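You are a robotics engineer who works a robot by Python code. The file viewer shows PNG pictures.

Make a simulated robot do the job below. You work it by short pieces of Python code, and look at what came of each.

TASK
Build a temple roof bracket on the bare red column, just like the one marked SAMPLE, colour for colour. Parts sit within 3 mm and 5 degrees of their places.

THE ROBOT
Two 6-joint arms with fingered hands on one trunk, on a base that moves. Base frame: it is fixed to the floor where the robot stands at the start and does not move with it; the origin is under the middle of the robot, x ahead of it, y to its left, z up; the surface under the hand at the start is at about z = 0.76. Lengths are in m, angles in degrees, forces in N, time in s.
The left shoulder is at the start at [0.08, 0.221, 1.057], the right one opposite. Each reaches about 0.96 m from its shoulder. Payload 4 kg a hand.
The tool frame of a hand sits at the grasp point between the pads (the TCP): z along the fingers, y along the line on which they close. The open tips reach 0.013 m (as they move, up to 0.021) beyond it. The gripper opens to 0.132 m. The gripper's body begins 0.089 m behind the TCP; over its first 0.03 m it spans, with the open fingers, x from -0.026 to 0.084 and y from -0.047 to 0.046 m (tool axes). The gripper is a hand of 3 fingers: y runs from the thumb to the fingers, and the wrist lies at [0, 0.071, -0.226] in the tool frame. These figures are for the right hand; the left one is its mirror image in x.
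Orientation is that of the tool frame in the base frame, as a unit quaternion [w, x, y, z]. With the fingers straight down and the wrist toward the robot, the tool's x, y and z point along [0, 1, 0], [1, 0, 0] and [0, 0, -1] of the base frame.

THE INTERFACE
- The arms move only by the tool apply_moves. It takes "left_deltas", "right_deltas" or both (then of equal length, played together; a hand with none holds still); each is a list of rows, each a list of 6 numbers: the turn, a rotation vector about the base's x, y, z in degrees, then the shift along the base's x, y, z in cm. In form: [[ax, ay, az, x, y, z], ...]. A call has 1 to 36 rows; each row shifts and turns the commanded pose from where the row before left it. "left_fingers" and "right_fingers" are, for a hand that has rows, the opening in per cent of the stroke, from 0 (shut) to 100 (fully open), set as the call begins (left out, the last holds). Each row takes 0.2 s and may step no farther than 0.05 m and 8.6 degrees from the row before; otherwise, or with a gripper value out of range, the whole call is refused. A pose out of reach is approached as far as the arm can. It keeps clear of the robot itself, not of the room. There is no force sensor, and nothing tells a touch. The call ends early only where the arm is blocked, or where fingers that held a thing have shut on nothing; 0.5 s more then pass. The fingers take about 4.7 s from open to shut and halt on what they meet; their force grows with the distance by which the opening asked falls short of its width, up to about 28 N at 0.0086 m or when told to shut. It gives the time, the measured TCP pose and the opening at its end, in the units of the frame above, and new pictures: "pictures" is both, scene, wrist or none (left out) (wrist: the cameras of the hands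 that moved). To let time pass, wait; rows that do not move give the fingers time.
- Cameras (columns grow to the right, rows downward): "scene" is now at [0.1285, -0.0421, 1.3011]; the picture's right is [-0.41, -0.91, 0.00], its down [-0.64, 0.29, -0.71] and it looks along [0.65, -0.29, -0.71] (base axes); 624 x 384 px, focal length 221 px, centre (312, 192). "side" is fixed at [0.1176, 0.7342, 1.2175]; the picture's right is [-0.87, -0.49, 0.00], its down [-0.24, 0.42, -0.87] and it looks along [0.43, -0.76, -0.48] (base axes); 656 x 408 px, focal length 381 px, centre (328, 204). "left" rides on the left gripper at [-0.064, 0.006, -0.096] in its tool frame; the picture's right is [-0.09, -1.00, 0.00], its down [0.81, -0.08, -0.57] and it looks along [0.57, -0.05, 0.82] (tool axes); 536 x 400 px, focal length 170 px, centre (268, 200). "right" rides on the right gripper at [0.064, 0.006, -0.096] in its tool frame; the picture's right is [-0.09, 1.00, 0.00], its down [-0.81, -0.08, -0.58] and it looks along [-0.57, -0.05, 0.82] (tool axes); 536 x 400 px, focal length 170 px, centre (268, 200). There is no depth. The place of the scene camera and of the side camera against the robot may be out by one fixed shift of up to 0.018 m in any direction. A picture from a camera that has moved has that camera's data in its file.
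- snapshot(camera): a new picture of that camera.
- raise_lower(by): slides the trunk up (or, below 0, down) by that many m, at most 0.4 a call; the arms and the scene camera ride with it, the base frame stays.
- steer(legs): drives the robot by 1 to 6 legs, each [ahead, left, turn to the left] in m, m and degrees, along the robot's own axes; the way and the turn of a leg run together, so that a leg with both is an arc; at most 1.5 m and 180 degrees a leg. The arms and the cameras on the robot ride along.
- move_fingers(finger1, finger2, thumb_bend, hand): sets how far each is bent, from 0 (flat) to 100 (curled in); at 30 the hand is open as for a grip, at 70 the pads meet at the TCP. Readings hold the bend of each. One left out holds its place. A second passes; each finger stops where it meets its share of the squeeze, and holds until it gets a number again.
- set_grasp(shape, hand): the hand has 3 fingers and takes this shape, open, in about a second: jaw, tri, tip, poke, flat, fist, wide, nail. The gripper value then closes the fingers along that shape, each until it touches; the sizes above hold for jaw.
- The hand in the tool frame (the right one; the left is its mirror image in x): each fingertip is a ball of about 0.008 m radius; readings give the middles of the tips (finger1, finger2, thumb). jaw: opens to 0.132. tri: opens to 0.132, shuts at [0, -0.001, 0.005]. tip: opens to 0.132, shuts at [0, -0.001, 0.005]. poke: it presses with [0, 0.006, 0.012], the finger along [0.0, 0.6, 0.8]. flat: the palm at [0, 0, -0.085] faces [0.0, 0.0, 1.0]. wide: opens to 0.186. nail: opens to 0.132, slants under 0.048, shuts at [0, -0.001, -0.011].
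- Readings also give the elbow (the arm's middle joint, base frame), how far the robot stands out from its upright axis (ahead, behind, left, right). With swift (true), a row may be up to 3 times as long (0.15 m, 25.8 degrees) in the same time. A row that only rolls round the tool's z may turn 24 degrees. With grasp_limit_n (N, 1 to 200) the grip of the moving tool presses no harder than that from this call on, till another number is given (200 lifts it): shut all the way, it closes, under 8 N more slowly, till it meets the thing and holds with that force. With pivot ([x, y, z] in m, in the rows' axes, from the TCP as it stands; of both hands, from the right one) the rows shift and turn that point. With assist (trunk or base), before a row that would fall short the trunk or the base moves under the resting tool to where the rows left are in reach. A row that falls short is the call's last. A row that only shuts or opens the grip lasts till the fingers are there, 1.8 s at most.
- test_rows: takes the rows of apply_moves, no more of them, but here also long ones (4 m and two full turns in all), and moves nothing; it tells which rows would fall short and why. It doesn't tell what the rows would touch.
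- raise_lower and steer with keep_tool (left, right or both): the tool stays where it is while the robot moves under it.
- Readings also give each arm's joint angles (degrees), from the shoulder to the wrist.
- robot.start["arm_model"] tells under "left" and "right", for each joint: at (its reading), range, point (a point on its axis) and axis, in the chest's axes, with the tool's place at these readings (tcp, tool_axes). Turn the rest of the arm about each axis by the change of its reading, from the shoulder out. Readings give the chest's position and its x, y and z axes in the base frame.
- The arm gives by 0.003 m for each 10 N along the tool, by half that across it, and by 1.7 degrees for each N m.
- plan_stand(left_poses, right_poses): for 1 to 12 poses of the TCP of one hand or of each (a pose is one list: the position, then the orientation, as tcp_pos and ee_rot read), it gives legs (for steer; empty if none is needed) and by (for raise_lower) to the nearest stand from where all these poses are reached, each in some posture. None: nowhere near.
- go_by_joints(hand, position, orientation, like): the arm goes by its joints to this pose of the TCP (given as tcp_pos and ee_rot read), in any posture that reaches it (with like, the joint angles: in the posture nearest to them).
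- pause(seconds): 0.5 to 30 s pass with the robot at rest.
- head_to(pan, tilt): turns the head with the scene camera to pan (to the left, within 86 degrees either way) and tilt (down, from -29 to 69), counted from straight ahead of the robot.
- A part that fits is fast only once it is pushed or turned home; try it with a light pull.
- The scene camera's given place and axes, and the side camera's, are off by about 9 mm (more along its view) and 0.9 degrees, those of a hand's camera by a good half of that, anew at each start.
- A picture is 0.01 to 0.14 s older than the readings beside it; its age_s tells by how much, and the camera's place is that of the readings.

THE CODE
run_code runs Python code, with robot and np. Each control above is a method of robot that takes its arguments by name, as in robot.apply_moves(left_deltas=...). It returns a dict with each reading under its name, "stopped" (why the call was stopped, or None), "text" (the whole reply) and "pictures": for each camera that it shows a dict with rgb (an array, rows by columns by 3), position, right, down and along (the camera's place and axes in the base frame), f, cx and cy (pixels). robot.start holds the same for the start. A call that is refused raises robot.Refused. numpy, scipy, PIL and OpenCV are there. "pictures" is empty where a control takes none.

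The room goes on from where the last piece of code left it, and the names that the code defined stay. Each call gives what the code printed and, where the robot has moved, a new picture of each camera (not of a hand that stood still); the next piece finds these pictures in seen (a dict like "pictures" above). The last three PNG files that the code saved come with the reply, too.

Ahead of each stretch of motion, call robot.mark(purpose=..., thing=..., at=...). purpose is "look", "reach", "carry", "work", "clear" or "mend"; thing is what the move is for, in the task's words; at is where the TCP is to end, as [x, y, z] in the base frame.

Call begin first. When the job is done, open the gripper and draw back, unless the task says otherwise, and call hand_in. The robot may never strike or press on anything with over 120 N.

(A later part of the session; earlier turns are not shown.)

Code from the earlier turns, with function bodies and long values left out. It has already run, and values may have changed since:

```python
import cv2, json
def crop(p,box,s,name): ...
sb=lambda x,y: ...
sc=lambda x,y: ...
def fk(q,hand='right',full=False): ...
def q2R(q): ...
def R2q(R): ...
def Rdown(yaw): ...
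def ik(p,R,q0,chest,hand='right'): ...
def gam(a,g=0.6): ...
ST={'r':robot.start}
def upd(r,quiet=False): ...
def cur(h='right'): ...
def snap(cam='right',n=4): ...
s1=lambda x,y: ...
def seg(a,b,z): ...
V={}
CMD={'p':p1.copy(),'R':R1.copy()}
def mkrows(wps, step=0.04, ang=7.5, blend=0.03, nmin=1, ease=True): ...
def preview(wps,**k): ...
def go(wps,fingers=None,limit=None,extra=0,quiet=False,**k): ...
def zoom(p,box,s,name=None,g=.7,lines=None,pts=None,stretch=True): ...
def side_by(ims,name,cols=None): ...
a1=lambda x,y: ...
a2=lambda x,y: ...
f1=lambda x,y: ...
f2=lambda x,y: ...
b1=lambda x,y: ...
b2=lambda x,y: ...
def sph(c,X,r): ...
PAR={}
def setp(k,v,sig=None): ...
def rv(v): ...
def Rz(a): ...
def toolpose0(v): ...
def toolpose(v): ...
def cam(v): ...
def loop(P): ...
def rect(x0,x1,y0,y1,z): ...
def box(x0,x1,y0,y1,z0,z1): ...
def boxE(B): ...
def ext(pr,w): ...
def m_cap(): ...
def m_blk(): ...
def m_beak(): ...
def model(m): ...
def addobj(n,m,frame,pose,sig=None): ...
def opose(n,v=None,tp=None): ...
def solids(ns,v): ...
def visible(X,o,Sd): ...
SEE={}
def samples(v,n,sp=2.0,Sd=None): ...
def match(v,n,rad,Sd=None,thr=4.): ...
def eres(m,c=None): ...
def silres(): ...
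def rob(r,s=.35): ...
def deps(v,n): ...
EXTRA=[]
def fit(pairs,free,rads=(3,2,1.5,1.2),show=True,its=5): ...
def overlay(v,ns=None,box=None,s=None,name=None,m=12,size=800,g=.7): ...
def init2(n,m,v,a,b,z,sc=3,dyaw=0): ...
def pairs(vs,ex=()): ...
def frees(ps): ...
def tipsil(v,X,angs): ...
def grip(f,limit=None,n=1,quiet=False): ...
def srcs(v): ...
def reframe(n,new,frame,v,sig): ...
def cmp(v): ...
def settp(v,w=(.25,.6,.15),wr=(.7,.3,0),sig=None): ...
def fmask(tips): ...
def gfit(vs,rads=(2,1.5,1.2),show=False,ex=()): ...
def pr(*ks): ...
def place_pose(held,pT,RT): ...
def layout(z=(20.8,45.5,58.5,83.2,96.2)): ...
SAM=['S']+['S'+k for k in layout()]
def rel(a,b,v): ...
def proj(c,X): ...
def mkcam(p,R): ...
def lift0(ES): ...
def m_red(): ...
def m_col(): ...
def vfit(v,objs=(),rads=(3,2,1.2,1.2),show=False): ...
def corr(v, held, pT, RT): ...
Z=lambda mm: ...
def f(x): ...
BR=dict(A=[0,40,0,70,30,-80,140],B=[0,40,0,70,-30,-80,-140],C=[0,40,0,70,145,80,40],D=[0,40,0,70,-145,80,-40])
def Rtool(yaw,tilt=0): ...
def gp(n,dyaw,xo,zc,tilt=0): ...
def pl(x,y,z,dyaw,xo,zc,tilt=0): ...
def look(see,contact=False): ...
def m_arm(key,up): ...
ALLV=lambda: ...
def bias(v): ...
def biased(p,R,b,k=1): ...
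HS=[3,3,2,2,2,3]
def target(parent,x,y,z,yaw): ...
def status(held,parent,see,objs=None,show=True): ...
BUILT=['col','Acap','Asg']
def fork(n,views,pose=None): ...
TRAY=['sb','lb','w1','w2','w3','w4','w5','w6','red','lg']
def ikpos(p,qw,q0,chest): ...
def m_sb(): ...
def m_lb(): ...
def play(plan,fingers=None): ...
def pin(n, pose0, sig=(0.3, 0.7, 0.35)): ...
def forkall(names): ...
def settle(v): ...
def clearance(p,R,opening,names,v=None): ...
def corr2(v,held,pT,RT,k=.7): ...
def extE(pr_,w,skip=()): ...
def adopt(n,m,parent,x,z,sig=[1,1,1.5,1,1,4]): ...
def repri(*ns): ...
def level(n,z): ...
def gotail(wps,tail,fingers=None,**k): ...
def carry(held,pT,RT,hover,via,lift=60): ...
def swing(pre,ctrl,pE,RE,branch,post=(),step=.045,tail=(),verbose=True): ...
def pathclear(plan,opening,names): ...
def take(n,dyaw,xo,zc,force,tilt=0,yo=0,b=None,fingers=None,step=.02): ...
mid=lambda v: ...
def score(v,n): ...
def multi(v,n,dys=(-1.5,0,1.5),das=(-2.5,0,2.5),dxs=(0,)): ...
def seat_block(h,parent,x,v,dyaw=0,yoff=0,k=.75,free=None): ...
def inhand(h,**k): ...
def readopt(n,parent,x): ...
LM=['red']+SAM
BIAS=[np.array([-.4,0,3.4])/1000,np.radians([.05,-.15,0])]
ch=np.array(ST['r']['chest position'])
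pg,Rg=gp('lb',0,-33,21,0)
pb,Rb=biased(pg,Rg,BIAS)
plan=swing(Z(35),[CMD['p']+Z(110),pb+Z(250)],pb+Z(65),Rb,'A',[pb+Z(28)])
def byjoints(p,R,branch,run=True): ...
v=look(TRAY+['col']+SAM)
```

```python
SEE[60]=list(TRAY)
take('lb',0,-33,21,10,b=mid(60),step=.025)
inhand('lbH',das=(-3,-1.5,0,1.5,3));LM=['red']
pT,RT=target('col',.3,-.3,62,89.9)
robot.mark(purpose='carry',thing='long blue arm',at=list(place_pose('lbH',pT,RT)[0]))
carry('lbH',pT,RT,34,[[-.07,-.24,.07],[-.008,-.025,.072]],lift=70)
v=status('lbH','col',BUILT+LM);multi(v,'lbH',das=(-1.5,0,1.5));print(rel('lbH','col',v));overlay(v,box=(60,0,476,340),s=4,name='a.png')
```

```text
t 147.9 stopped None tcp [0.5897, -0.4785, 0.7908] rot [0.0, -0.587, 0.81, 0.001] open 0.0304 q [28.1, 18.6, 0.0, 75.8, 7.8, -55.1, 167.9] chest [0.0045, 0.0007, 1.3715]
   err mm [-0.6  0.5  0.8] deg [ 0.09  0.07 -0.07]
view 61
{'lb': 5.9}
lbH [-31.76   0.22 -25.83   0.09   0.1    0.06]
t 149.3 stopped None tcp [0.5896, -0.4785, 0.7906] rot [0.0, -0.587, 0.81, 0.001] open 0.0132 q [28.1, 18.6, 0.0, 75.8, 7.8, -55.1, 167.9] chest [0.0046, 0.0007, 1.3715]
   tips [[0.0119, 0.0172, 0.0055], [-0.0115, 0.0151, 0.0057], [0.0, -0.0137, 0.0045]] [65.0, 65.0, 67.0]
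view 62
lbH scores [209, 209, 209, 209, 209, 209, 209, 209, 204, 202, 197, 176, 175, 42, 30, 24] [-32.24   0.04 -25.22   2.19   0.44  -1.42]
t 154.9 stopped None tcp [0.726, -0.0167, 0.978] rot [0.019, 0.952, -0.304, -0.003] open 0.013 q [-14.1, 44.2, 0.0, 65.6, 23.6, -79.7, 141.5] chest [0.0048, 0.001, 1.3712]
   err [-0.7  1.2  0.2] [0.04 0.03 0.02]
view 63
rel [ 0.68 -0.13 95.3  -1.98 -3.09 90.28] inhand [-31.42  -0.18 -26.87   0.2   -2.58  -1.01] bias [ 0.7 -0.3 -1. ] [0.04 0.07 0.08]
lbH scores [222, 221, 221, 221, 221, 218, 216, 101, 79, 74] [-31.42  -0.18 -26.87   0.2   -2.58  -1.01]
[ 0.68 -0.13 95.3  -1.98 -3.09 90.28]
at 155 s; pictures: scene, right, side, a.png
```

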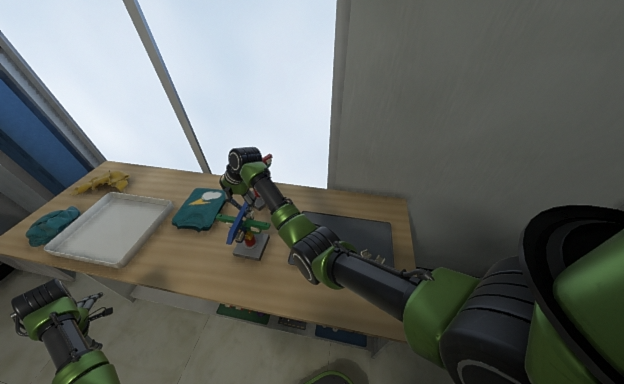

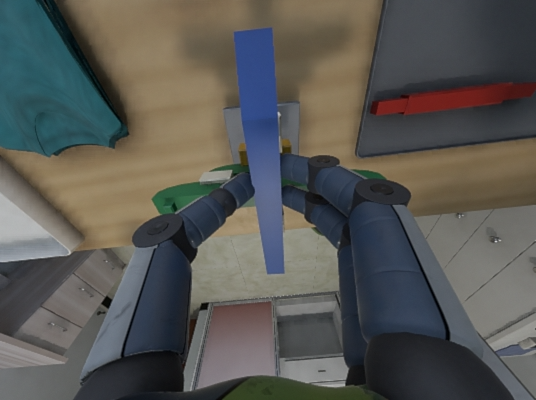

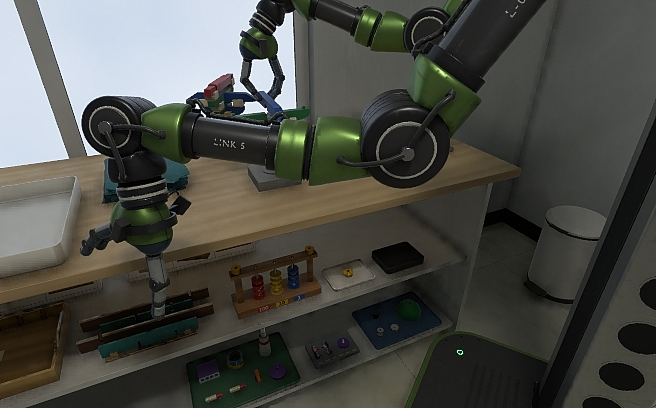

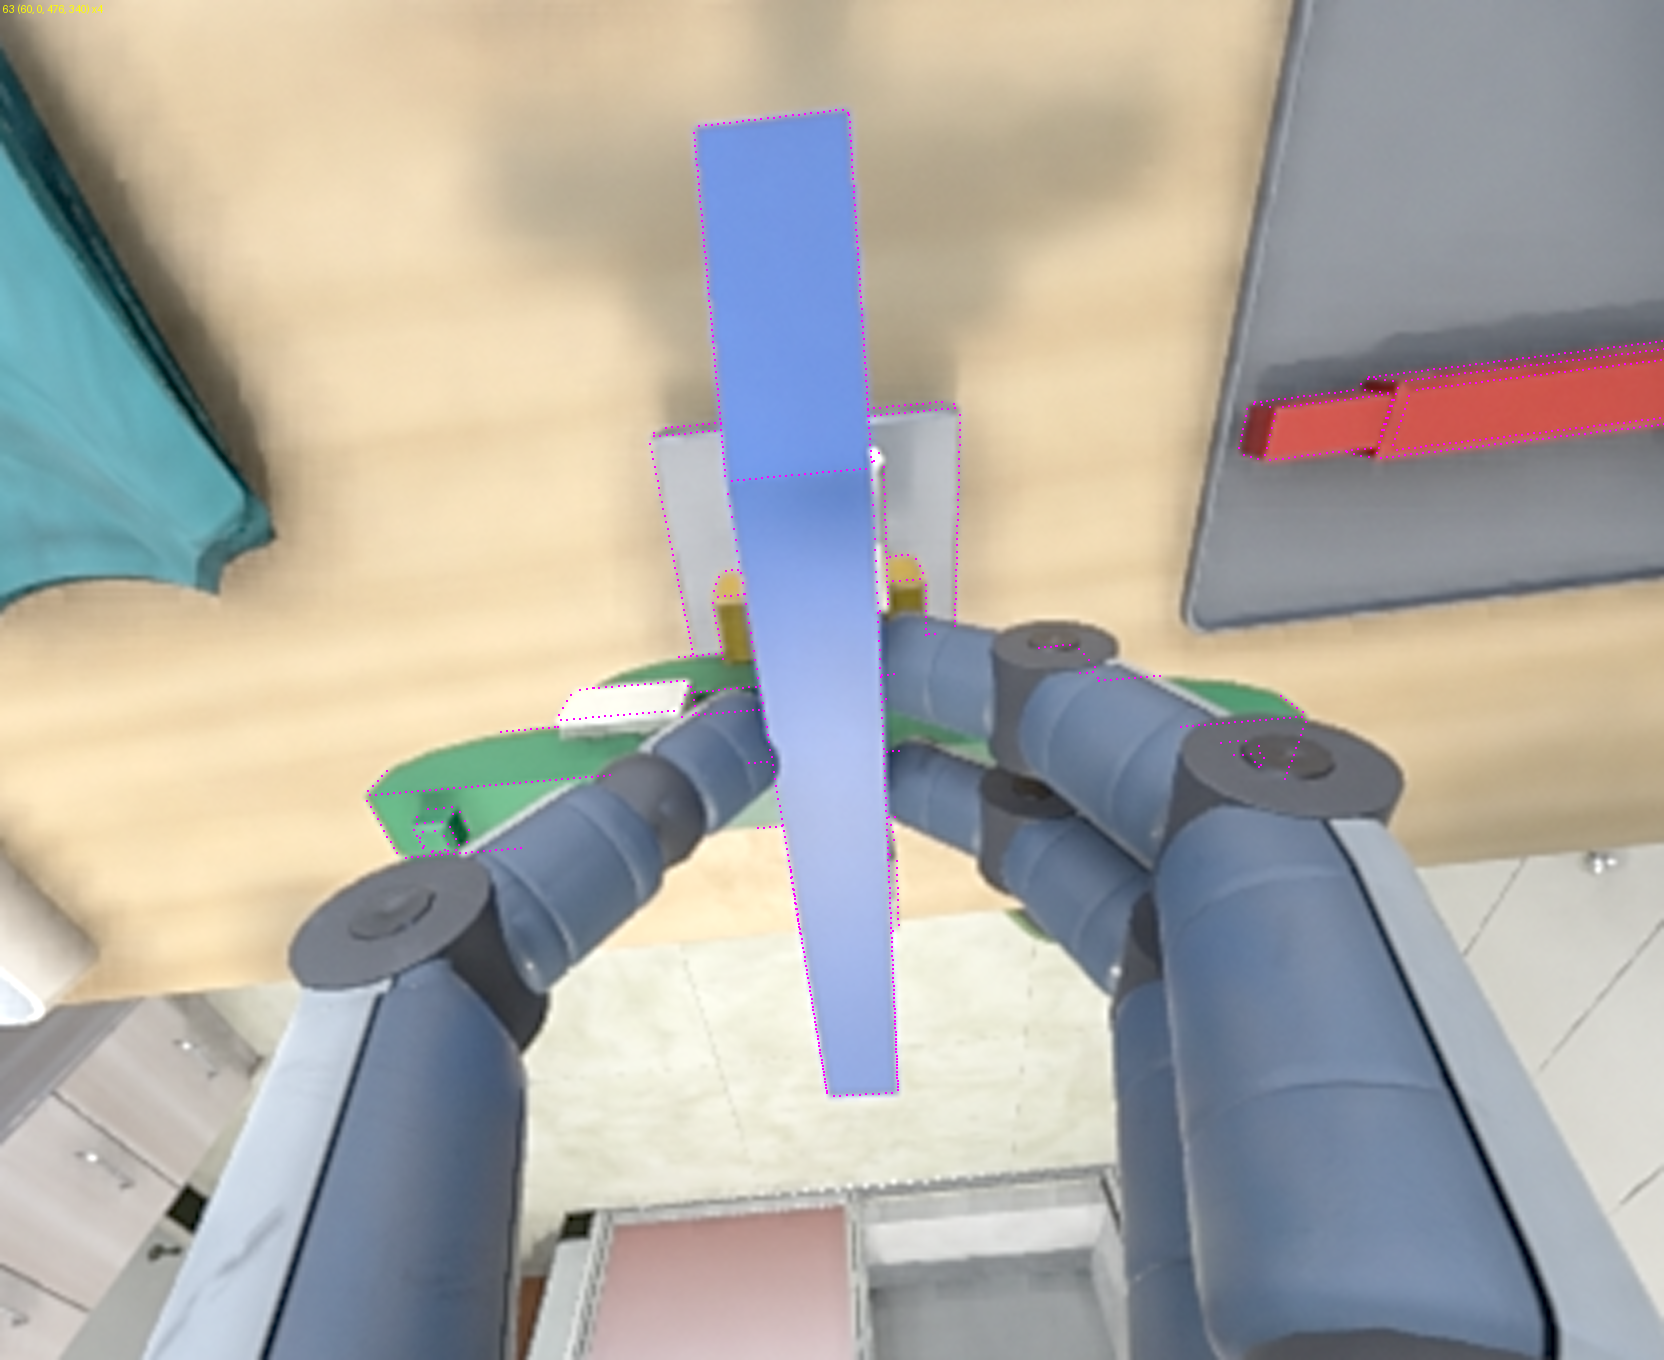

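```python
def fmask(tips):
    c=mkcam(np.zeros(3),np.eye(3));m=np.zeros((400,536),np.uint8)
    for t in tips:
        t=np.array(t);s=np.sign(t[1]);j=t+[0,s*.0135,-.009];k=np.array([t[0],s*(.034+.55*min(abs(t[1]),.035)),-.037]);b=np.array([t[0],s*.038,-.08])
        for (p,r),(q,r2) in(((t+(j-t)*.35,.0085),(j,.0105)),((j,.0105),(k,.0135)),((k,.0135),(b,.013))):
            h=np.concatenate([sph(c,p,r),sph(c,q,r2)]);cv2.fillConvexPoly(m,cv2.convexHull(h.clip(-2000,2000).astype(np.int32)),1)
    m[370:,60:500]=1
    return m>0
V[63]['mask']=fmask(V[63]['read']['right_fingertips']);a=V[63]['rgb'].copy();a[V[63]['mask']]*=[1.8,1,1];crop(gam(a),(0,0,536,400),2,'b.png')
vfit(63,['lbH','Alg']);pr('Alg');print(rel('lbH','col',63))
pp,Rp=corr2(63,'lbH',pT,RT,.6)
go([(pp+Z(28.5),Rp)],step=.003,ang=1.5,blend=0,ease=False)
v=status('lbH','col',BUILT+LM);r_=rel('lbH','col',v)
if abs(r_[0]-.3)<1.4:
    pp,Rp=corr2(v,'lbH',pT,RT,.6)
    go([(pp+Z(26.5),Rp),(pp+Z(15),Rp)],step=.004,ang=1.5,blend=0,ease=False)
    v=status('lbH','col',BUILT+LM,['Alg']);pr('Alg')
```

```text
Alg [ 0.25 -0.   61.97 -0.02 -0.02 -0.05]
[ 0.66 -0.14 95.32 -1.99 -3.09 90.28]
t 155.9 stopped None tcp [0.7257, -0.0198, 0.9726] rot [-0.004, 0.951, -0.308, -0.023] open 0.013 q [-12.7, 44.2, 0.0, 64.1, 27.1, -78.9, 141.3] chest [0.0048, 0.0008, 1.3712]
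   err mm [-1.3 -0.7  0.9] deg [-0.19  0.12 -0.11]
view 64
rel [ 1.24  0.65 91.13 -0.11 -0.18 89.85] inhand [-31.38  -0.17 -26.85   0.3   -2.65  -0.99] bias [ 0.2  1.1 -1.3] [0.28 0.03 0.15]
t 157.3 stopped None tcp [0.7262, -0.0197, 0.9589] rot [-0.005, 0.951, -0.308, -0.023] open 0.013 q [-12.8, 43.7, 0.0, 62.5, 27.4, -77.0, 140.5] chest [0.0048, 0.0009, 1.3712]
   err mm [-0.6 -1.4  0.9] deg [-0.27  0.   -0.17]
view 65
rel [ 0.12 -0.36 77.04  0.04 -0.   89.75] inhand [-31.37  -0.15 -26.77   0.34  -2.6   -1.02] bias [ 0.2  0.5 -0.8] [0.31 0.06 0.26]
Alg [-0.6  -0.27 61.9  -0.01 -0.09  0.06]
at 157 s; pictures: scene, right, side, b.png
```

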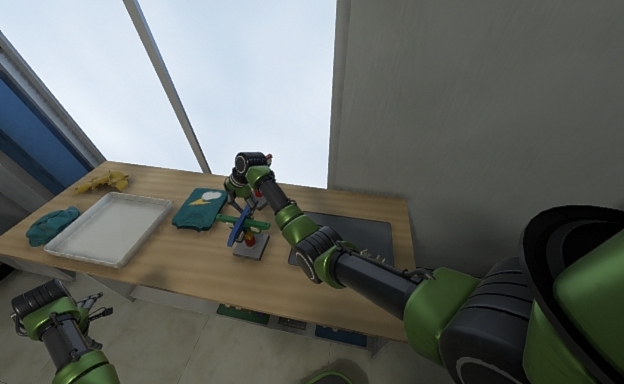

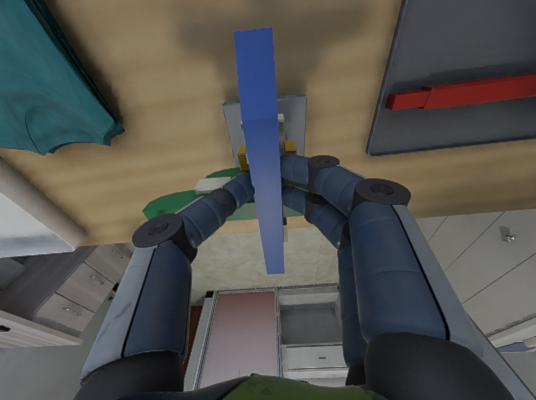

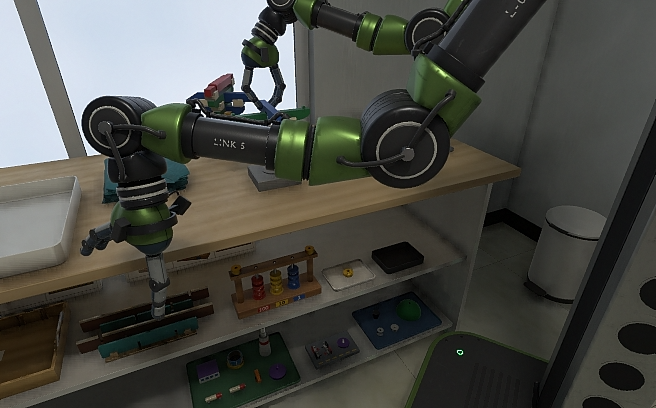

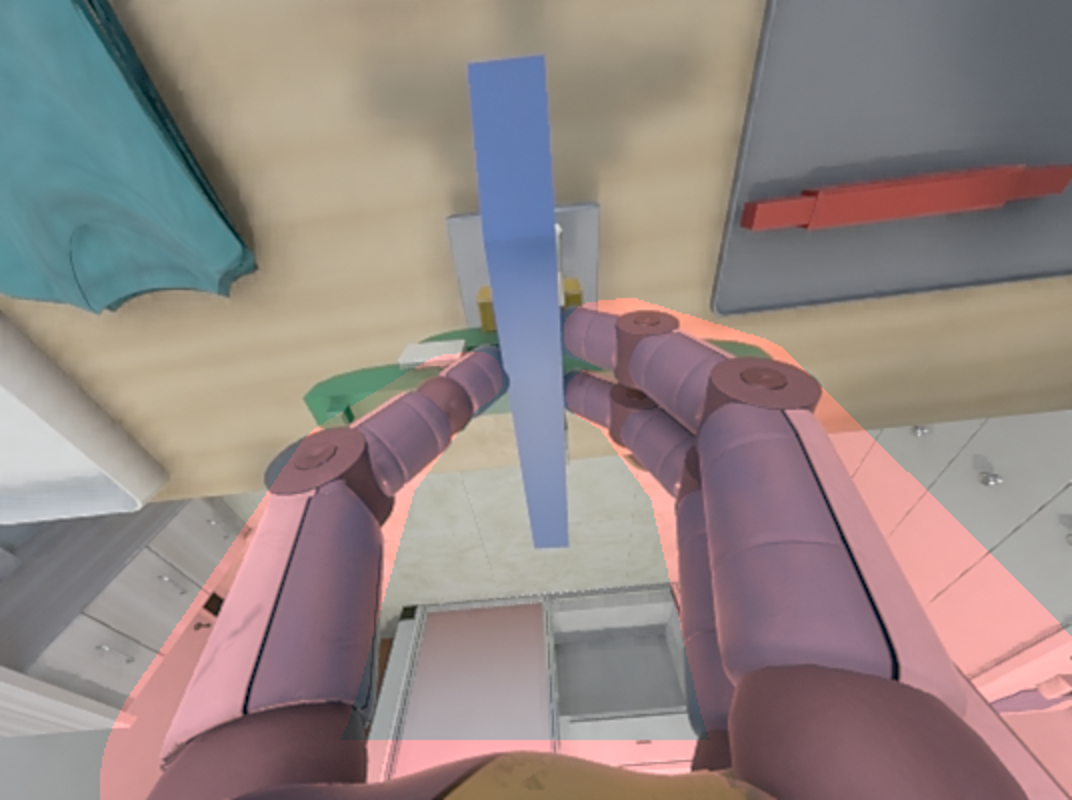

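```python
BIAS=[np.array([.2,.5,-.8])/1000,np.radians([.2,.05,.15])]
pp,Rp=corr2(65,'lbH',pT,RT,.8)
go([(pp+Z(13),Rp),(pp+Z(1.2),Rp)],step=.003,ang=1.5,blend=0,ease=False)
v=status('lbH','col',BUILT+LM,['Alg','Ab3']);pr('Alg','Ab3')
overlay(v,box=(110,0,426,300),s=4,name='a.png')
```

```text
t 158.7 stopped None tcp [0.7271, -0.018, 0.9438] rot [-0.005, 0.951, -0.308, -0.023] open 0.0135 q [-12.8, 43.4, 0.0, 60.6, 27.7, -75.0, 139.4] chest [0.0048, 0.0009, 1.3712]
   err mm [ 0.3  0.3 -0.4] deg [-0.24 -0.02 -0.32]
view 66
rel [-0.52 -0.2  62.52 -0.22  0.67 89.56] inhand [-31.63  -0.09 -26.3    0.14  -1.97  -1.21] bias [-0.5  0.2  0.4] [0.29 0.03 0.42]
Alg [-0.41 -0.48 61.97 -0.02 -0.04  0.03]
Ab3 [ 0.11 49.69 48.07  0.02 -0.01 89.75]
at 159 s; pictures: scene, right, side, a.png
```

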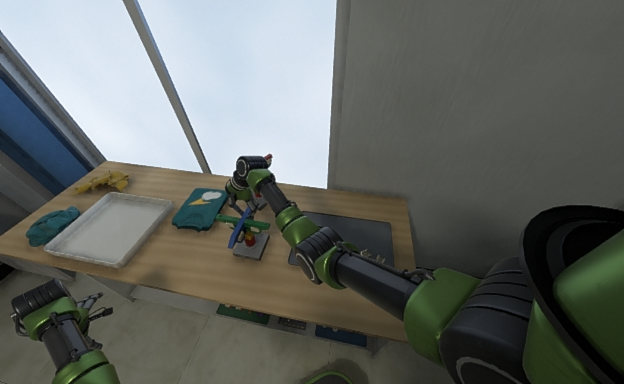

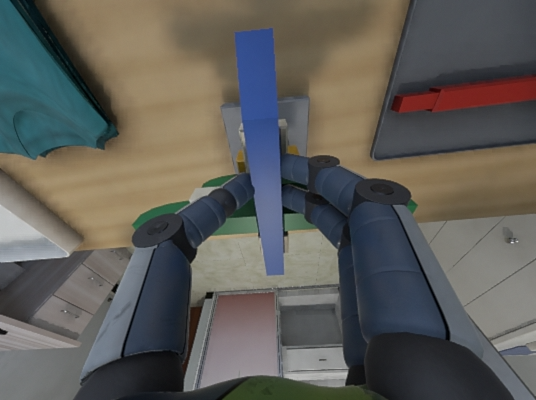

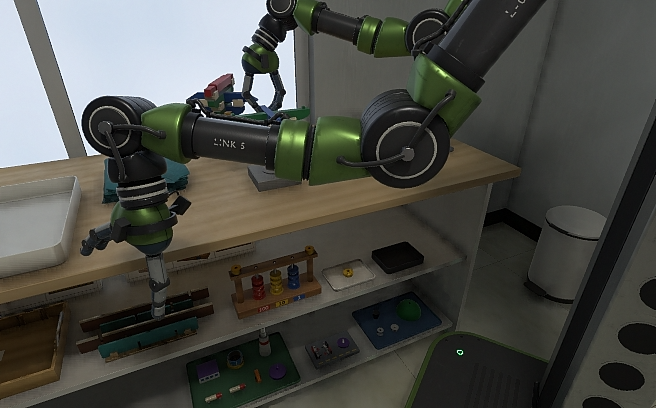

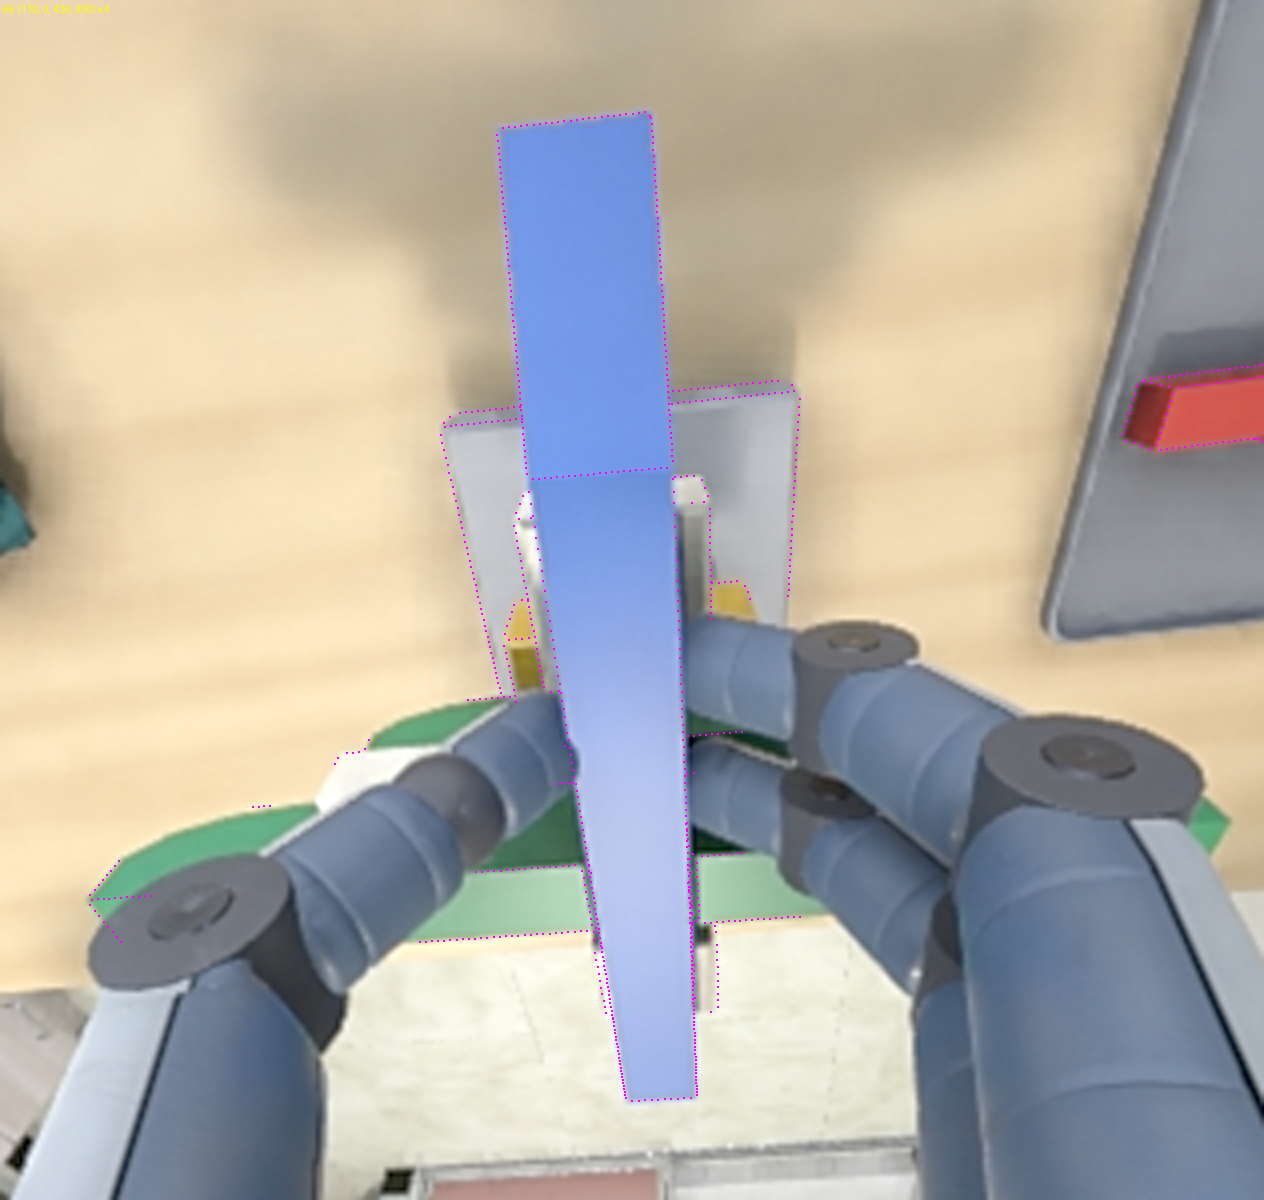

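```python
robot.mark(purpose='clear',thing='long blue arm',at=list(CMD['p']+Z(40)))
grip(0,2);grip(23)
go([(CMD['p']+Z(40),None)],step=.025)
addobj('Alb','lb','col',[-.3,-.2,62,0,0,89.6],[1,1,1,.7,.7,1.5]);BUILT.append('Alb')
v=look(BUILT+LM);vfit(v,['Alg','Alb','Ab3']);multi(v,'Alb',dys=(0,),dxs=(-1,0,1),das=(-1.2,0,1.2));pr(*BUILT[1:]);print(bias(v))
overlay(v,box=(110,20,426,280),s=4,name='a.png')
fit([(k,n) for k in(1,10,11,27,28,60,61) for n in('w4','w5') if n in SEE[k]],[('o','w4'),('o','w5')],rads=(2,1.5,1.2))
ch=np.array(ST['r']['chest position'])
for n,o in(('w4','w5'),('w5','w4')):
    res=[]
    for dy in range(-20,21,5):
        for xo in(-2,0,2):
            for yo in(-3,-1.5,0,1.5,3):
                for op in(.036,.039,.042):
                    pg,Rg=gp(n,dy,xo,17);c=clearance(pg+Rg[:,1]*yo/1000,Rg,op,[n,o]);res.append((float(min(c.values())),dy,xo,yo,op))
    res.sort(reverse=True);print(n,res[:6])
for tl in(0,-5,5):
    pg,Rg=gp('w4',90,0,10.3,tl);print(tl,ik(pg,Rg,BR['A'],ch),ik(pg+Z(28),Rg,BR['A'],ch))
for dz in(.03,.05):
    pg,Rg=gp('w4',90,0,10.3,0);print(dz,ik(pg,Rg,BR['A'],ch+[0,0,dz]),ik(pg+Z(28),Rg,BR['A'],ch+[0,0,dz]))
for tl in(0,-6,-10):
    pg,Rg=pl(-90,0,88,0,0,17,tl);print('far C',tl,ik(pg,Rg,BR['C'],ch))
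```

```text
t 159.5 stopped None tcp [0.727, -0.0181, 0.9438] rot [-0.005, 0.951, -0.308, -0.023] open 0.0137 q [-12.8, 43.4, 0.0, 60.6, 27.7, -75.0, 139.4] chest [0.0046, 0.001, 1.3713]
   tips [[0.0117, 0.0171, 0.0049], [-0.0125, 0.0157, 0.006], [0.0004, -0.0155, 0.0052]] [65.0, 65.0, 67.0]
t 160.8 stopped None tcp [0.727, -0.0182, 0.9437] rot [-0.005, 0.951, -0.308, -0.023] open 0.03 q [-12.8, 43.4, 0.0, 60.6, 27.7, -75.0, 139.4] chest [0.0047, 0.0009, 1.3712]
   tips [[0.0124, 0.024, 0.0067], [-0.0117, 0.0231, 0.0056], [0.0, -0.0234, 0.0039]] [60.0, 60.0, 61.0]
t 162.0 stopped None tcp [0.7265, -0.018, 0.9848] rot [-0.005, 0.951, -0.309, -0.023] open 0.0304 q [-12.8, 44.7, 0.0, 65.3, 27.0, -80.2, 142.2] chest [0.0047, 0.001, 1.3712]
   err mm [-0.3  0.3  0.6] deg [-0.24 -0.02 -0.43]
view 67
Alb scores [177, 177, 177, 177, 177, 177, 177, 177, 177, 177] [-0.47 -0.07 62.27  0.13 -0.07 89.51]
Acap [ 0.21  0.11 -0.07  0.   -0.01 -0.2 ]
Asg [-0.26 -0.41 22.    0.    0.    0.11]
Asb [ 0.01 -0.6  21.92  0.03  0.   90.14]
Ab1 [50.02 -0.48 48.    0.05  0.    0.2 ]
Ab2 [-50.53  -0.68  48.     0.     0.    -0.36]
Ab3 [ 0.15 49.75 48.06  0.02 -0.01 89.51]
Ab4 [  0.4  -51.35  48.01   0.01  -0.02  89.73]
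Alg [-0.4  -0.46 61.98  0.03 -0.02 -0.01]
Alb [-0.47 -0.07 62.27  0.13 -0.07 89.51]
(array([ 0.0005,  0.0003, -0.0008]), array([0.0048, 0.0004, 0.0078]))
('o', 'w4') [ 458.59 -412.26   -0.01   -0.      0.    -89.82] +- [0.02 0.03 0.02 0.02 0.02 0.1 ]
('o', 'w5') [ 413.52 -448.64    0.      0.      0.    -62.65] +- [0.04 0.05 0.02 0.02 0.02 0.18]
1/w4:49,0.07 10/w4:174,0.08 10/w5:95,0.09 11/w4:177,0.09 27/w4:44,0.15 28/w4:53,0.14 60/w4:78,0.69 60/w5:147,0.13 61/w4:123,0.32 61/w5:27,0.07
w4 [(3.0, -15, 0, 1.5, 0.042), (2.7, -15, 2, 1.5, 0.042), (2.5, -15, 2, 3, 0.042), (2.1, -10, 2, 3, 0.042), (2.0, -20, 2, 3, 0.042), (2.0, -20, -2, 1.5, 0.042)]
w5 [(3.2, -15, 0, 1.5, 0.042), (2.9, -15, -2, 1.5, 0.042), (2.7, -10, -2, 1.5, 0.042), (2.4, -15, 2, 3, 0.042), (2.3, -15, -2, 0, 0.042), (2.2, -10, -2, 0, 0.042)]
0 (array([  34.8163,   11.6815,    0.    ,   83.126 ,   35.5214, -115.    ,   64.9662]), np.float64(3.061699504754262)) (array([  34.3542,   10.1213,    0.    ,   89.0222,   36.4273, -115.    ,   68.4405]), np.float64(16.931131143596943))
-5 (array([  33.221 ,   13.7049,    0.    ,   79.802 ,   33.7418, -115.    ,   68.2845]), np.float64(10.318250656569385)) (array([  32.7964,   12.0015,    0.    ,   85.9442,   34.6772, -115.    ,   71.76  ]), np.float64(25.02404446161453))
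5 (array([  36.3899,    9.4615,    0.    ,   86.0839,   37.2873, -113.7896,   61.5712]), np.float64(5.759476646824377e-13)) (array([  36.0596,    8.5095,    0.    ,   91.433 ,   38.3125, -115.    ,   64.9404]), np.float64(8.743875789923726))
0.03 (array([  34.9354,   12.3334,    0.    ,   77.4306,   34.3197, -111.6184,   61.6349]), np.float64(1.227967178636182e-12)) (array([  34.8537,   11.7989,    0.    ,   82.6985,   35.459 , -115.    ,   64.7106]), np.float64(2.0356176431157706))
0.05 (array([  34.9409,   12.819 ,    0.    ,   73.4085,   33.5926, -108.6876,   59.5261]), np.float64(4.666627210343901e-13)) (array([  34.9333,   12.2003,    0.    ,   78.9486,   34.6403, -112.7589,   62.4836]), np.float64(4.5433291553401146e-13))
far C 0 (array([-28.4619,  69.6321,   0.    ,  12.1179, 141.0083,  67.6759,  76.0051]), np.float64(1.9289688186202292))
far C -6 (array([-27.6455,  57.0811,   0.    ,  37.4236, 145.3651,  73.3904,  70.4457]), np.float64(1.434953930747707e-13))
far C -10 (array([-27.067 ,  52.7285,   0.    ,  45.5742, 147.2844,  73.3486,  70.0095]), np.float64(1.0160389253635604e-12))
at 162 s; pictures: scene, right, side, a.png
```

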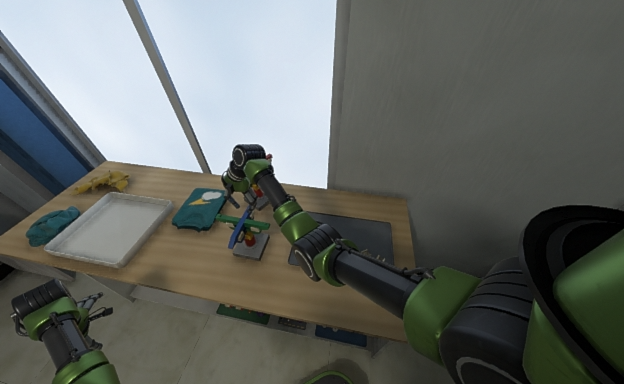

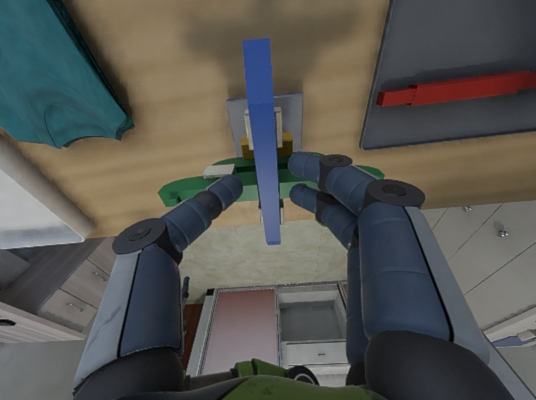

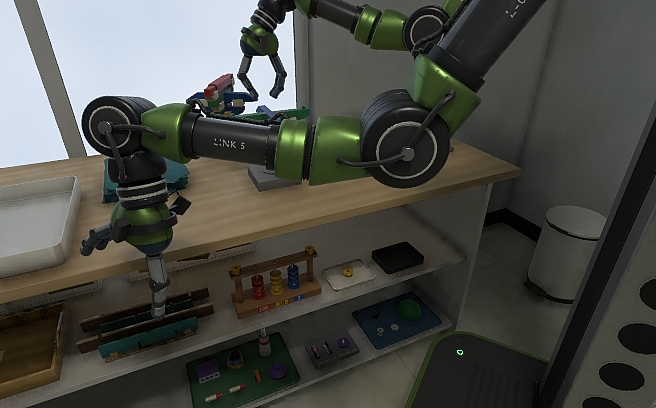

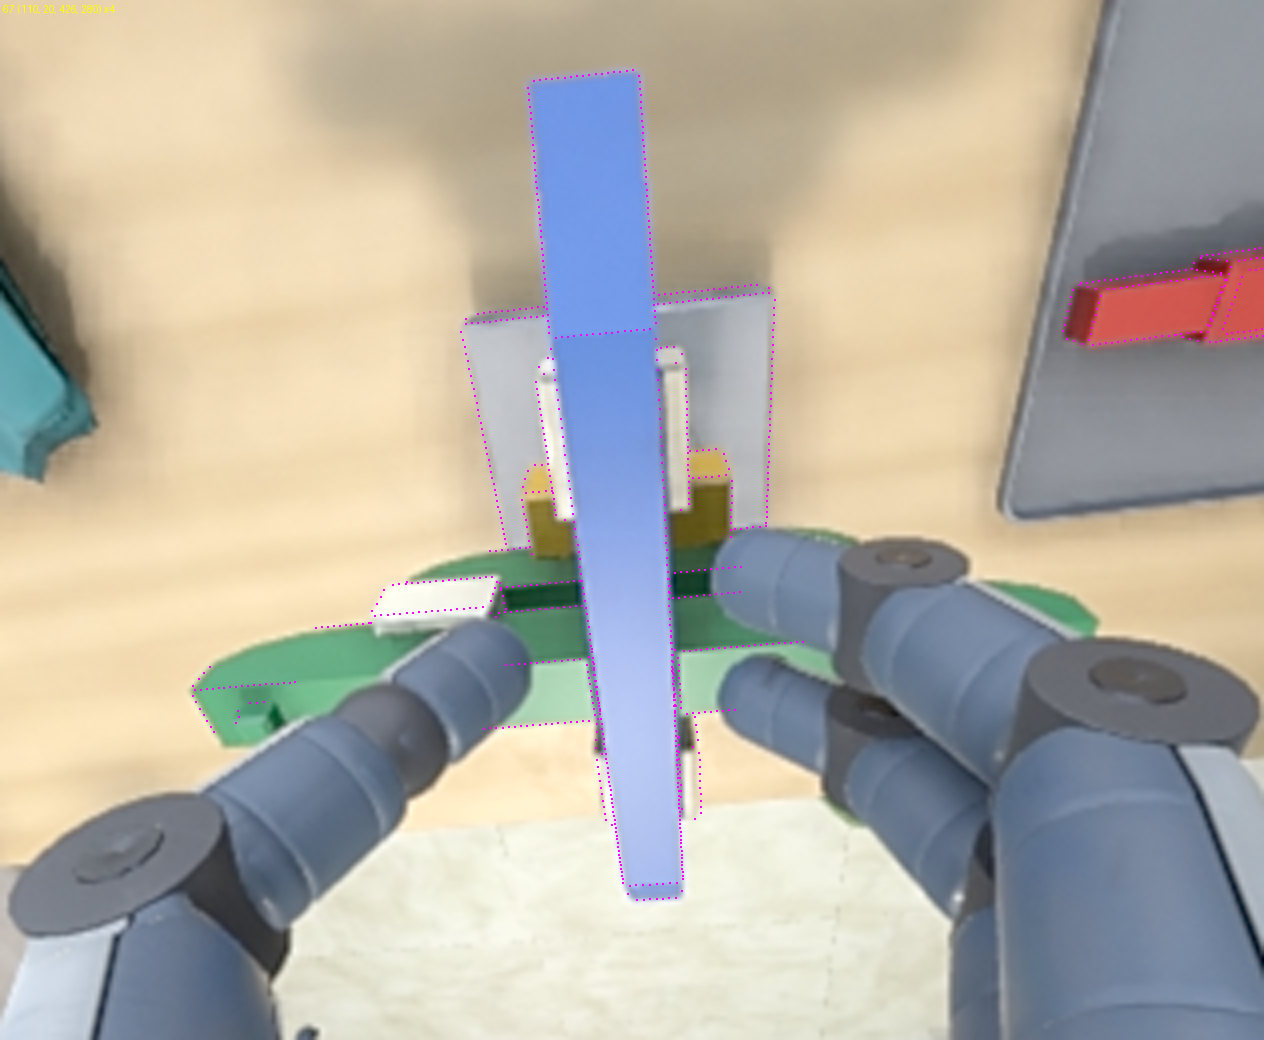

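```python
level('Alb',62);repri(*BUILT[1:])
def gp(n,dyaw,xo,zc,tilt=0,roll=None):
    roll=ROLL if roll is None else roll
    p,R=opose(n);yaw=PAR[('o',n)][5]+dyaw;Rg=Rtool(yaw,tilt)@rv([-roll,0,0]);return p-Rdown(yaw)[:,0]*xo/1000+Z(zc)-Rg[:,2]*.0046,Rg
ROLL=3
pg,Rg=gp('w4',90,0,10.7,3);print('tips z',[round((pg+Rg@np.array(t))[2]*1000-PAR['tz'][0],1) for t in([.012,.022,.005],[-.012,.022,.005],[0,-.022,.004])])
print(ik(pg,Rg,BR['A'],ch),clearance(pg,Rg,.041,TRAY))
Rh=Rz(-5)@Rg;print(ik(pg+Z(28),Rh,BR['A'],ch))
BIAS=[np.array([.2,.4,-.6])/1000,np.radians([.25,.03,.3])]
pb,Rb=biased(pg,Rh,BIAS)
robot.mark(purpose='reach',thing='small white block 5',at=list(pg))
gotail([(CMD['p']+[-.12,-.18,.005],Rdown(-30)),(pb+Z(75)+[.015,.02,0],Rz(-10)@Rb),(pb+Z(33),Rb)],[5],fingers=31.5,step=.048,blend=.05)
v=look(TRAY);vfit(v,['w4','w5']);pr('w4','w5');print(bias(v))
overlay(v,box=(100,0,436,300),s=3,name='a.png')
```

```text
tips z [np.float64(12.1), np.float64(10.8), np.float64(10.1)]
(array([  34.5499,    9.2948,    0.    ,   87.0131,   34.2477, -113.3421,   63.4475]), np.float64(6.999327435889301e-11)) {'w4': np.float64(5.3), 'w5': np.float64(3.6), 'red': np.float64(18.4)}
(array([  34.7842,    8.7262,    0.    ,   92.4128,   36.4594, -114.5482,   70.7015]), np.float64(5.3599177610862075e-11))
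t 166.2 stopped None tcp [0.4588, -0.4096, 0.8072] rot [0.028, 0.999, -0.04, 0.025] open 0.0423 q [34.5, 8.8, 0.0, 92.7, 36.7, -114.7, 70.9] chest [0.0028, -0.0003, 1.3717]
   err [ 0.2  2.  -0.1] [-0.34 -0.01  0.01]
view 68
w4 [ 458.67 -412.25   -0.      0.      0.    -89.99]
w5 [ 412.7  -446.97    0.     -0.     -0.    -62.79]
(array([-0.0004, -0.0008, -0.0006]), array([ 0.0052, -0.0011,  0.0009]))
at 166 s; pictures: scene, right, side, a.png
```

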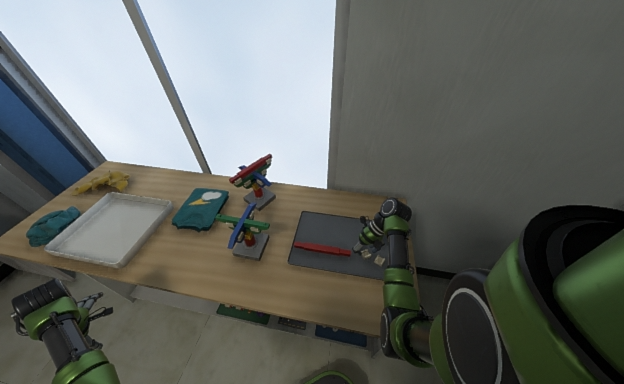

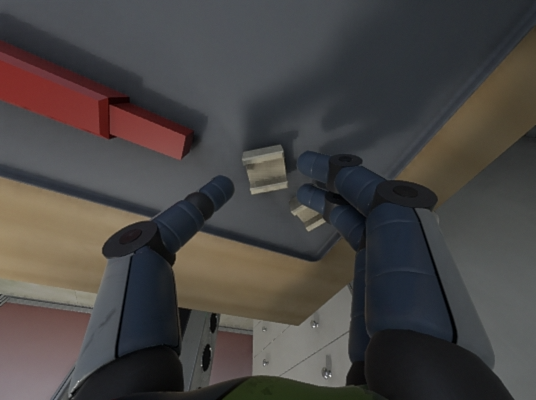

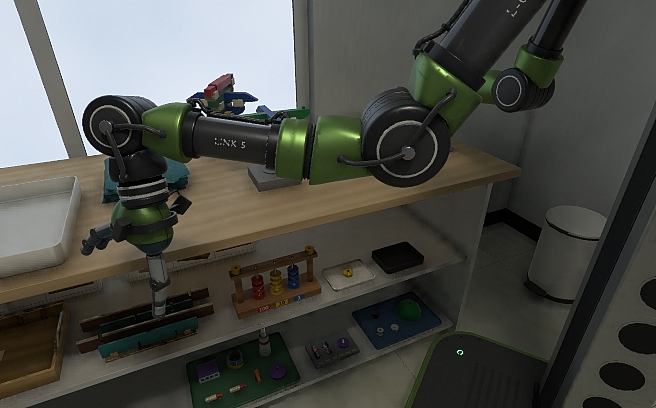

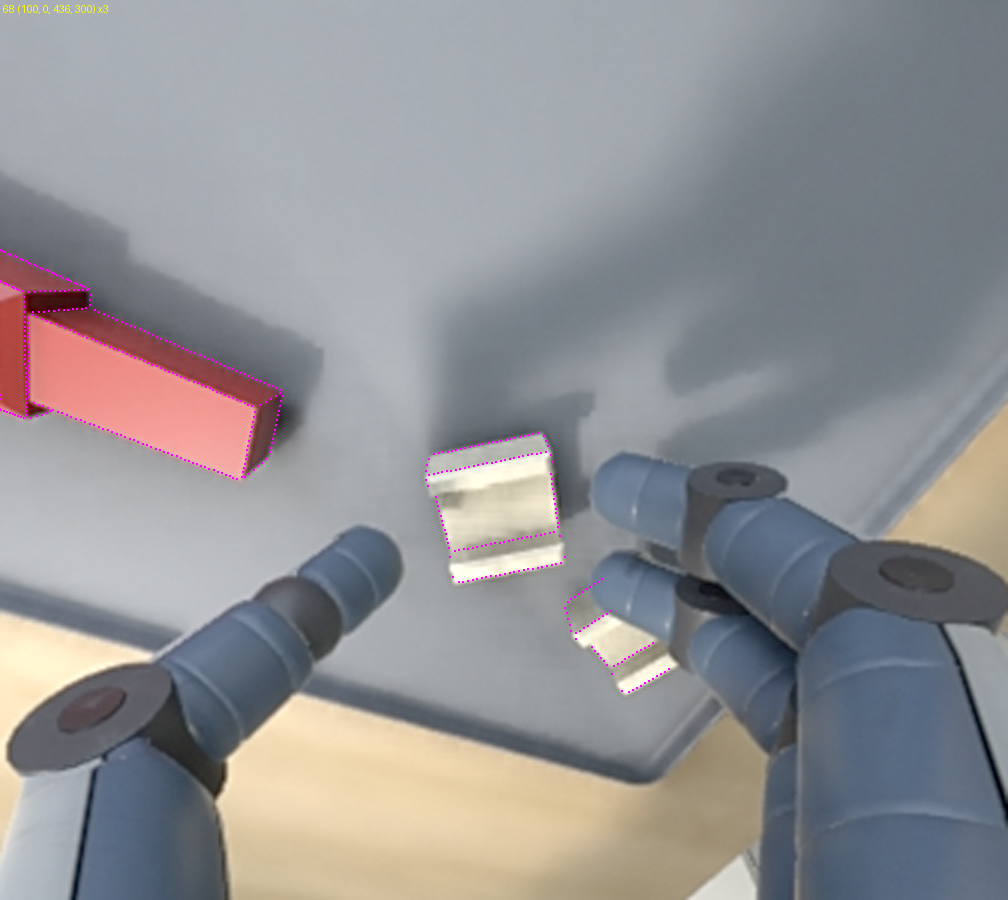

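```python
PAR[('o','w5')][:2]=[413.3,-448.2]
pg,Rg=gp('w4',90,0,10.7,3);pg=pg-Rg[:,1]*.0005
go([biased(pg,Rg,mid(68))],step=.015)
v=look(TRAY);vfit(v);reframe('w4','w4H','hand',v,HS);pr('w4H');p,R=toolpose(v)
tzs=[(p+R@np.array(t))[2]*1000-PAR['tz'][0] for t in([.012,.022,.005],[-.012,.022,.005],[0,-.022,.004])];print(tzs,clearance(p,R,.042,TRAY))
o=PAR[('o','w4H')].copy()
def pin(n,pose0,sig=(.3,.7,.35)):
    R0=Rz(pose0[5])@rv([pose0[3],pose0[4],0]);g=R0.T@(np.array([0,pose0[1],-4.6])-pose0[:3])
    def f():
        o=PAR[('o',n)];return ((o[:3]+Rz(o[5])@rv([o[3],o[4],0])@g-[0,0,-4.6])/np.array(sig))[[0,2]]
    EXTRA.append((f,{('o',n)}));return f
if 8.8<tzs[2]<11.8 and abs(o[0]+.55)<1.8:
    TRAY.remove('w4');pin('w4H',o);grip(0,3);v=inhand('w4H');overlay(v,box=(190,120,350,260),s=6,name='a.png')
```

```text
t 167.6 stopped None tcp [0.4587, -0.4126, 0.78] rot [0.024, 0.999, 0.001, 0.023] open 0.0423 q [34.4, 9.5, 0.0, 87.1, 34.7, -113.6, 63.9] chest [0.0027, -0.0003, 1.3718]
   err mm [ 0.4 -0.9  0.7] deg [-0.01  0.34 -0.12]
view 69
w4H [ -0.73  -0.07 -15.38  -2.83   2.76 -90.01]
[np.float64(12.036101372230746), np.float64(10.850907484791946), np.float64(10.31987865362305)] {'w4': np.float64(5.3), 'w5': np.float64(3.9), 'red': np.float64(17.6)}
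t 169.0 stopped None tcp [0.4583, -0.4122, 0.7802] rot [0.023, 0.999, 0.0, 0.025] open 0.0256 q [34.5, 9.4, 0.0, 87.2, 34.8, -113.6, 63.9] chest [0.0026, 0.0, 1.3717]
   tips [[0.0107, 0.0214, 0.0048], [-0.0124, 0.0216, 0.0064], [0.0001, -0.0219, 0.0037]] [62.0, 62.0, 62.0]
view 70
w4H scores [85, 85, 85, 64, 63, 63, 57, 57, 57, 20] [ -0.4    1.6  -15.61  -2.59   2.4  -90.6 ]
at 169 s; pictures: scene, right, side, a.png
```

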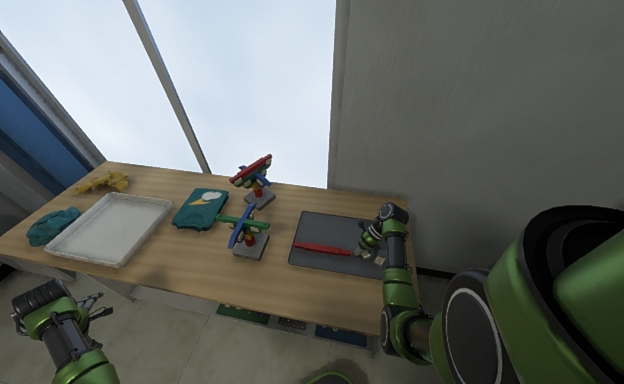

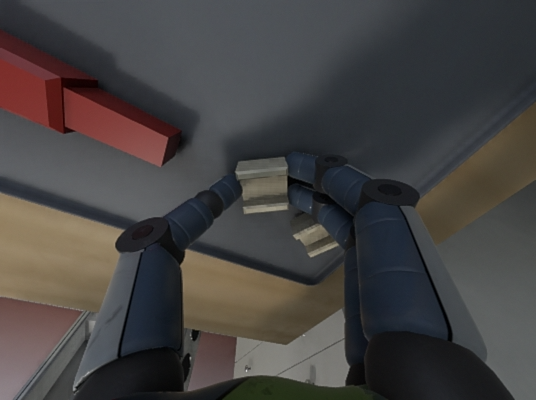

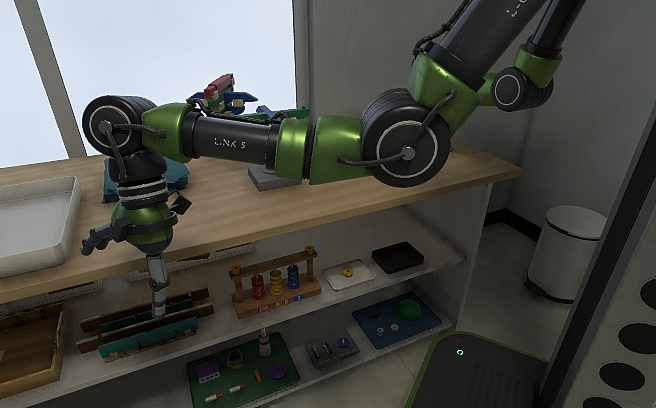

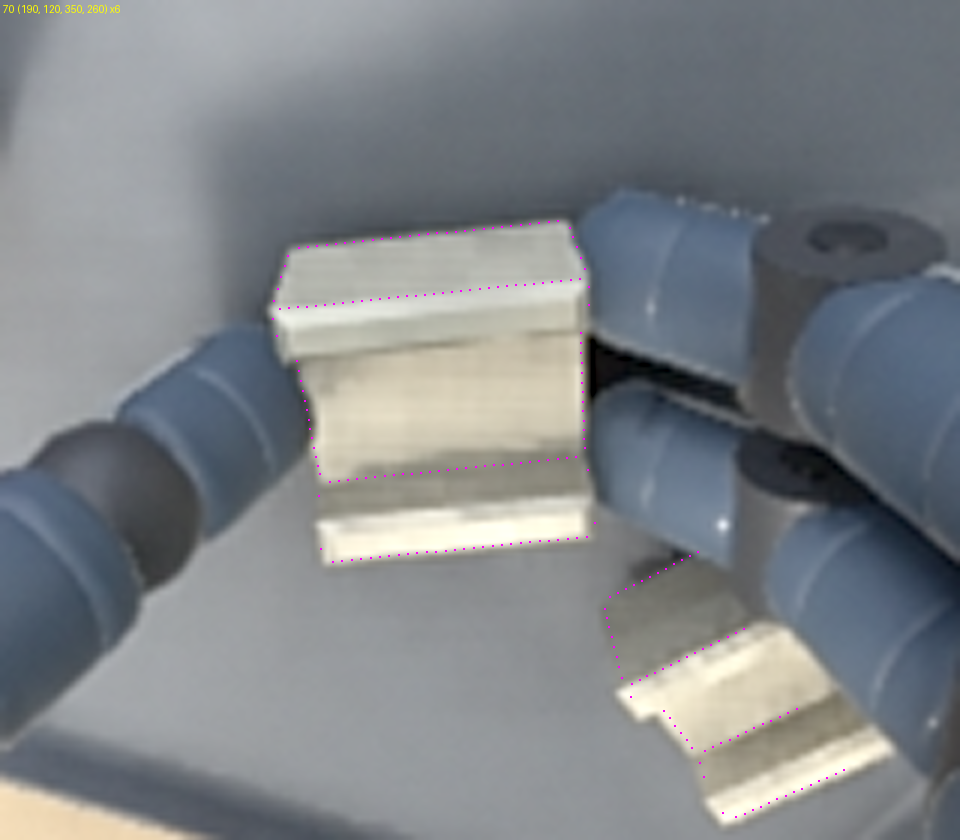

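```python
PL=90.05;ROLL=0
pT,RT=target('Alg',-PL,0,26,0);pp,Rp=place_pose('w4H',pT,RT);pb,Rb=biased(pp,Rp,BIAS);print(clearance(pp,Rp,.028,BUILT),clearance(pp,Rp,.038,BUILT))
robot.mark(purpose='carry',thing='small white block 5',at=list(pp))
gotail([(CMD['p']+Z(60),Rz(-16)@CMD['R']),(pb+[-.21,-.33,.04],Rb),(pb+[-.008,-.012,.05],Rb),(pb+Z(25.5),Rb)],[7,4,3],step=.048,blend=.04)
v=status('w4H','Alg',BUILT+LM,['Alg','Alb']);multi(v,'w4H');print(rel('w4H','Alg',v));pr('Alg','Alb');overlay(v,box=(130,50,536,330),s=4,name='a.png')
```

```text
{'Alg': np.float64(1.8)} {'Alg': np.float64(2.8)}
t 174.5 stopped None tcp [0.7533, 0.0733, 0.9711] rot [0.026, 0.951, -0.307, 0.015] open 0.0258 q [-21.6, 54.8, 0.0, 43.9, 19.3, -65.8, 143.8] chest [0.0052, 0.0027, 1.3719]
   err [-0.4  0.7  0.1] [-0.15 -0.09  0.09]
view 71
rel [-90.2    0.05  37.05   0.29  -0.33   0.97] inhand [ -0.39   1.24 -15.81  -2.22   1.93 -90.17] bias [-0.1  0.2 -0.3] [ 0.09  0.11 -0.01]
w4H scores [69, 69, 69, 69, 69, 69, 69, 69, 50, 50] [ -0.39   1.24 -15.81  -2.21   1.93 -90.16]
[-90.2    0.05  37.05   0.3   -0.33   0.98]
Alg [-0.3  -0.69 61.9   0.04  0.02 -0.25]
Alb [-0.58 -0.26 62.02  0.11  0.05 89.45]
at 175 s; pictures: scene, right, side, a.png
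```

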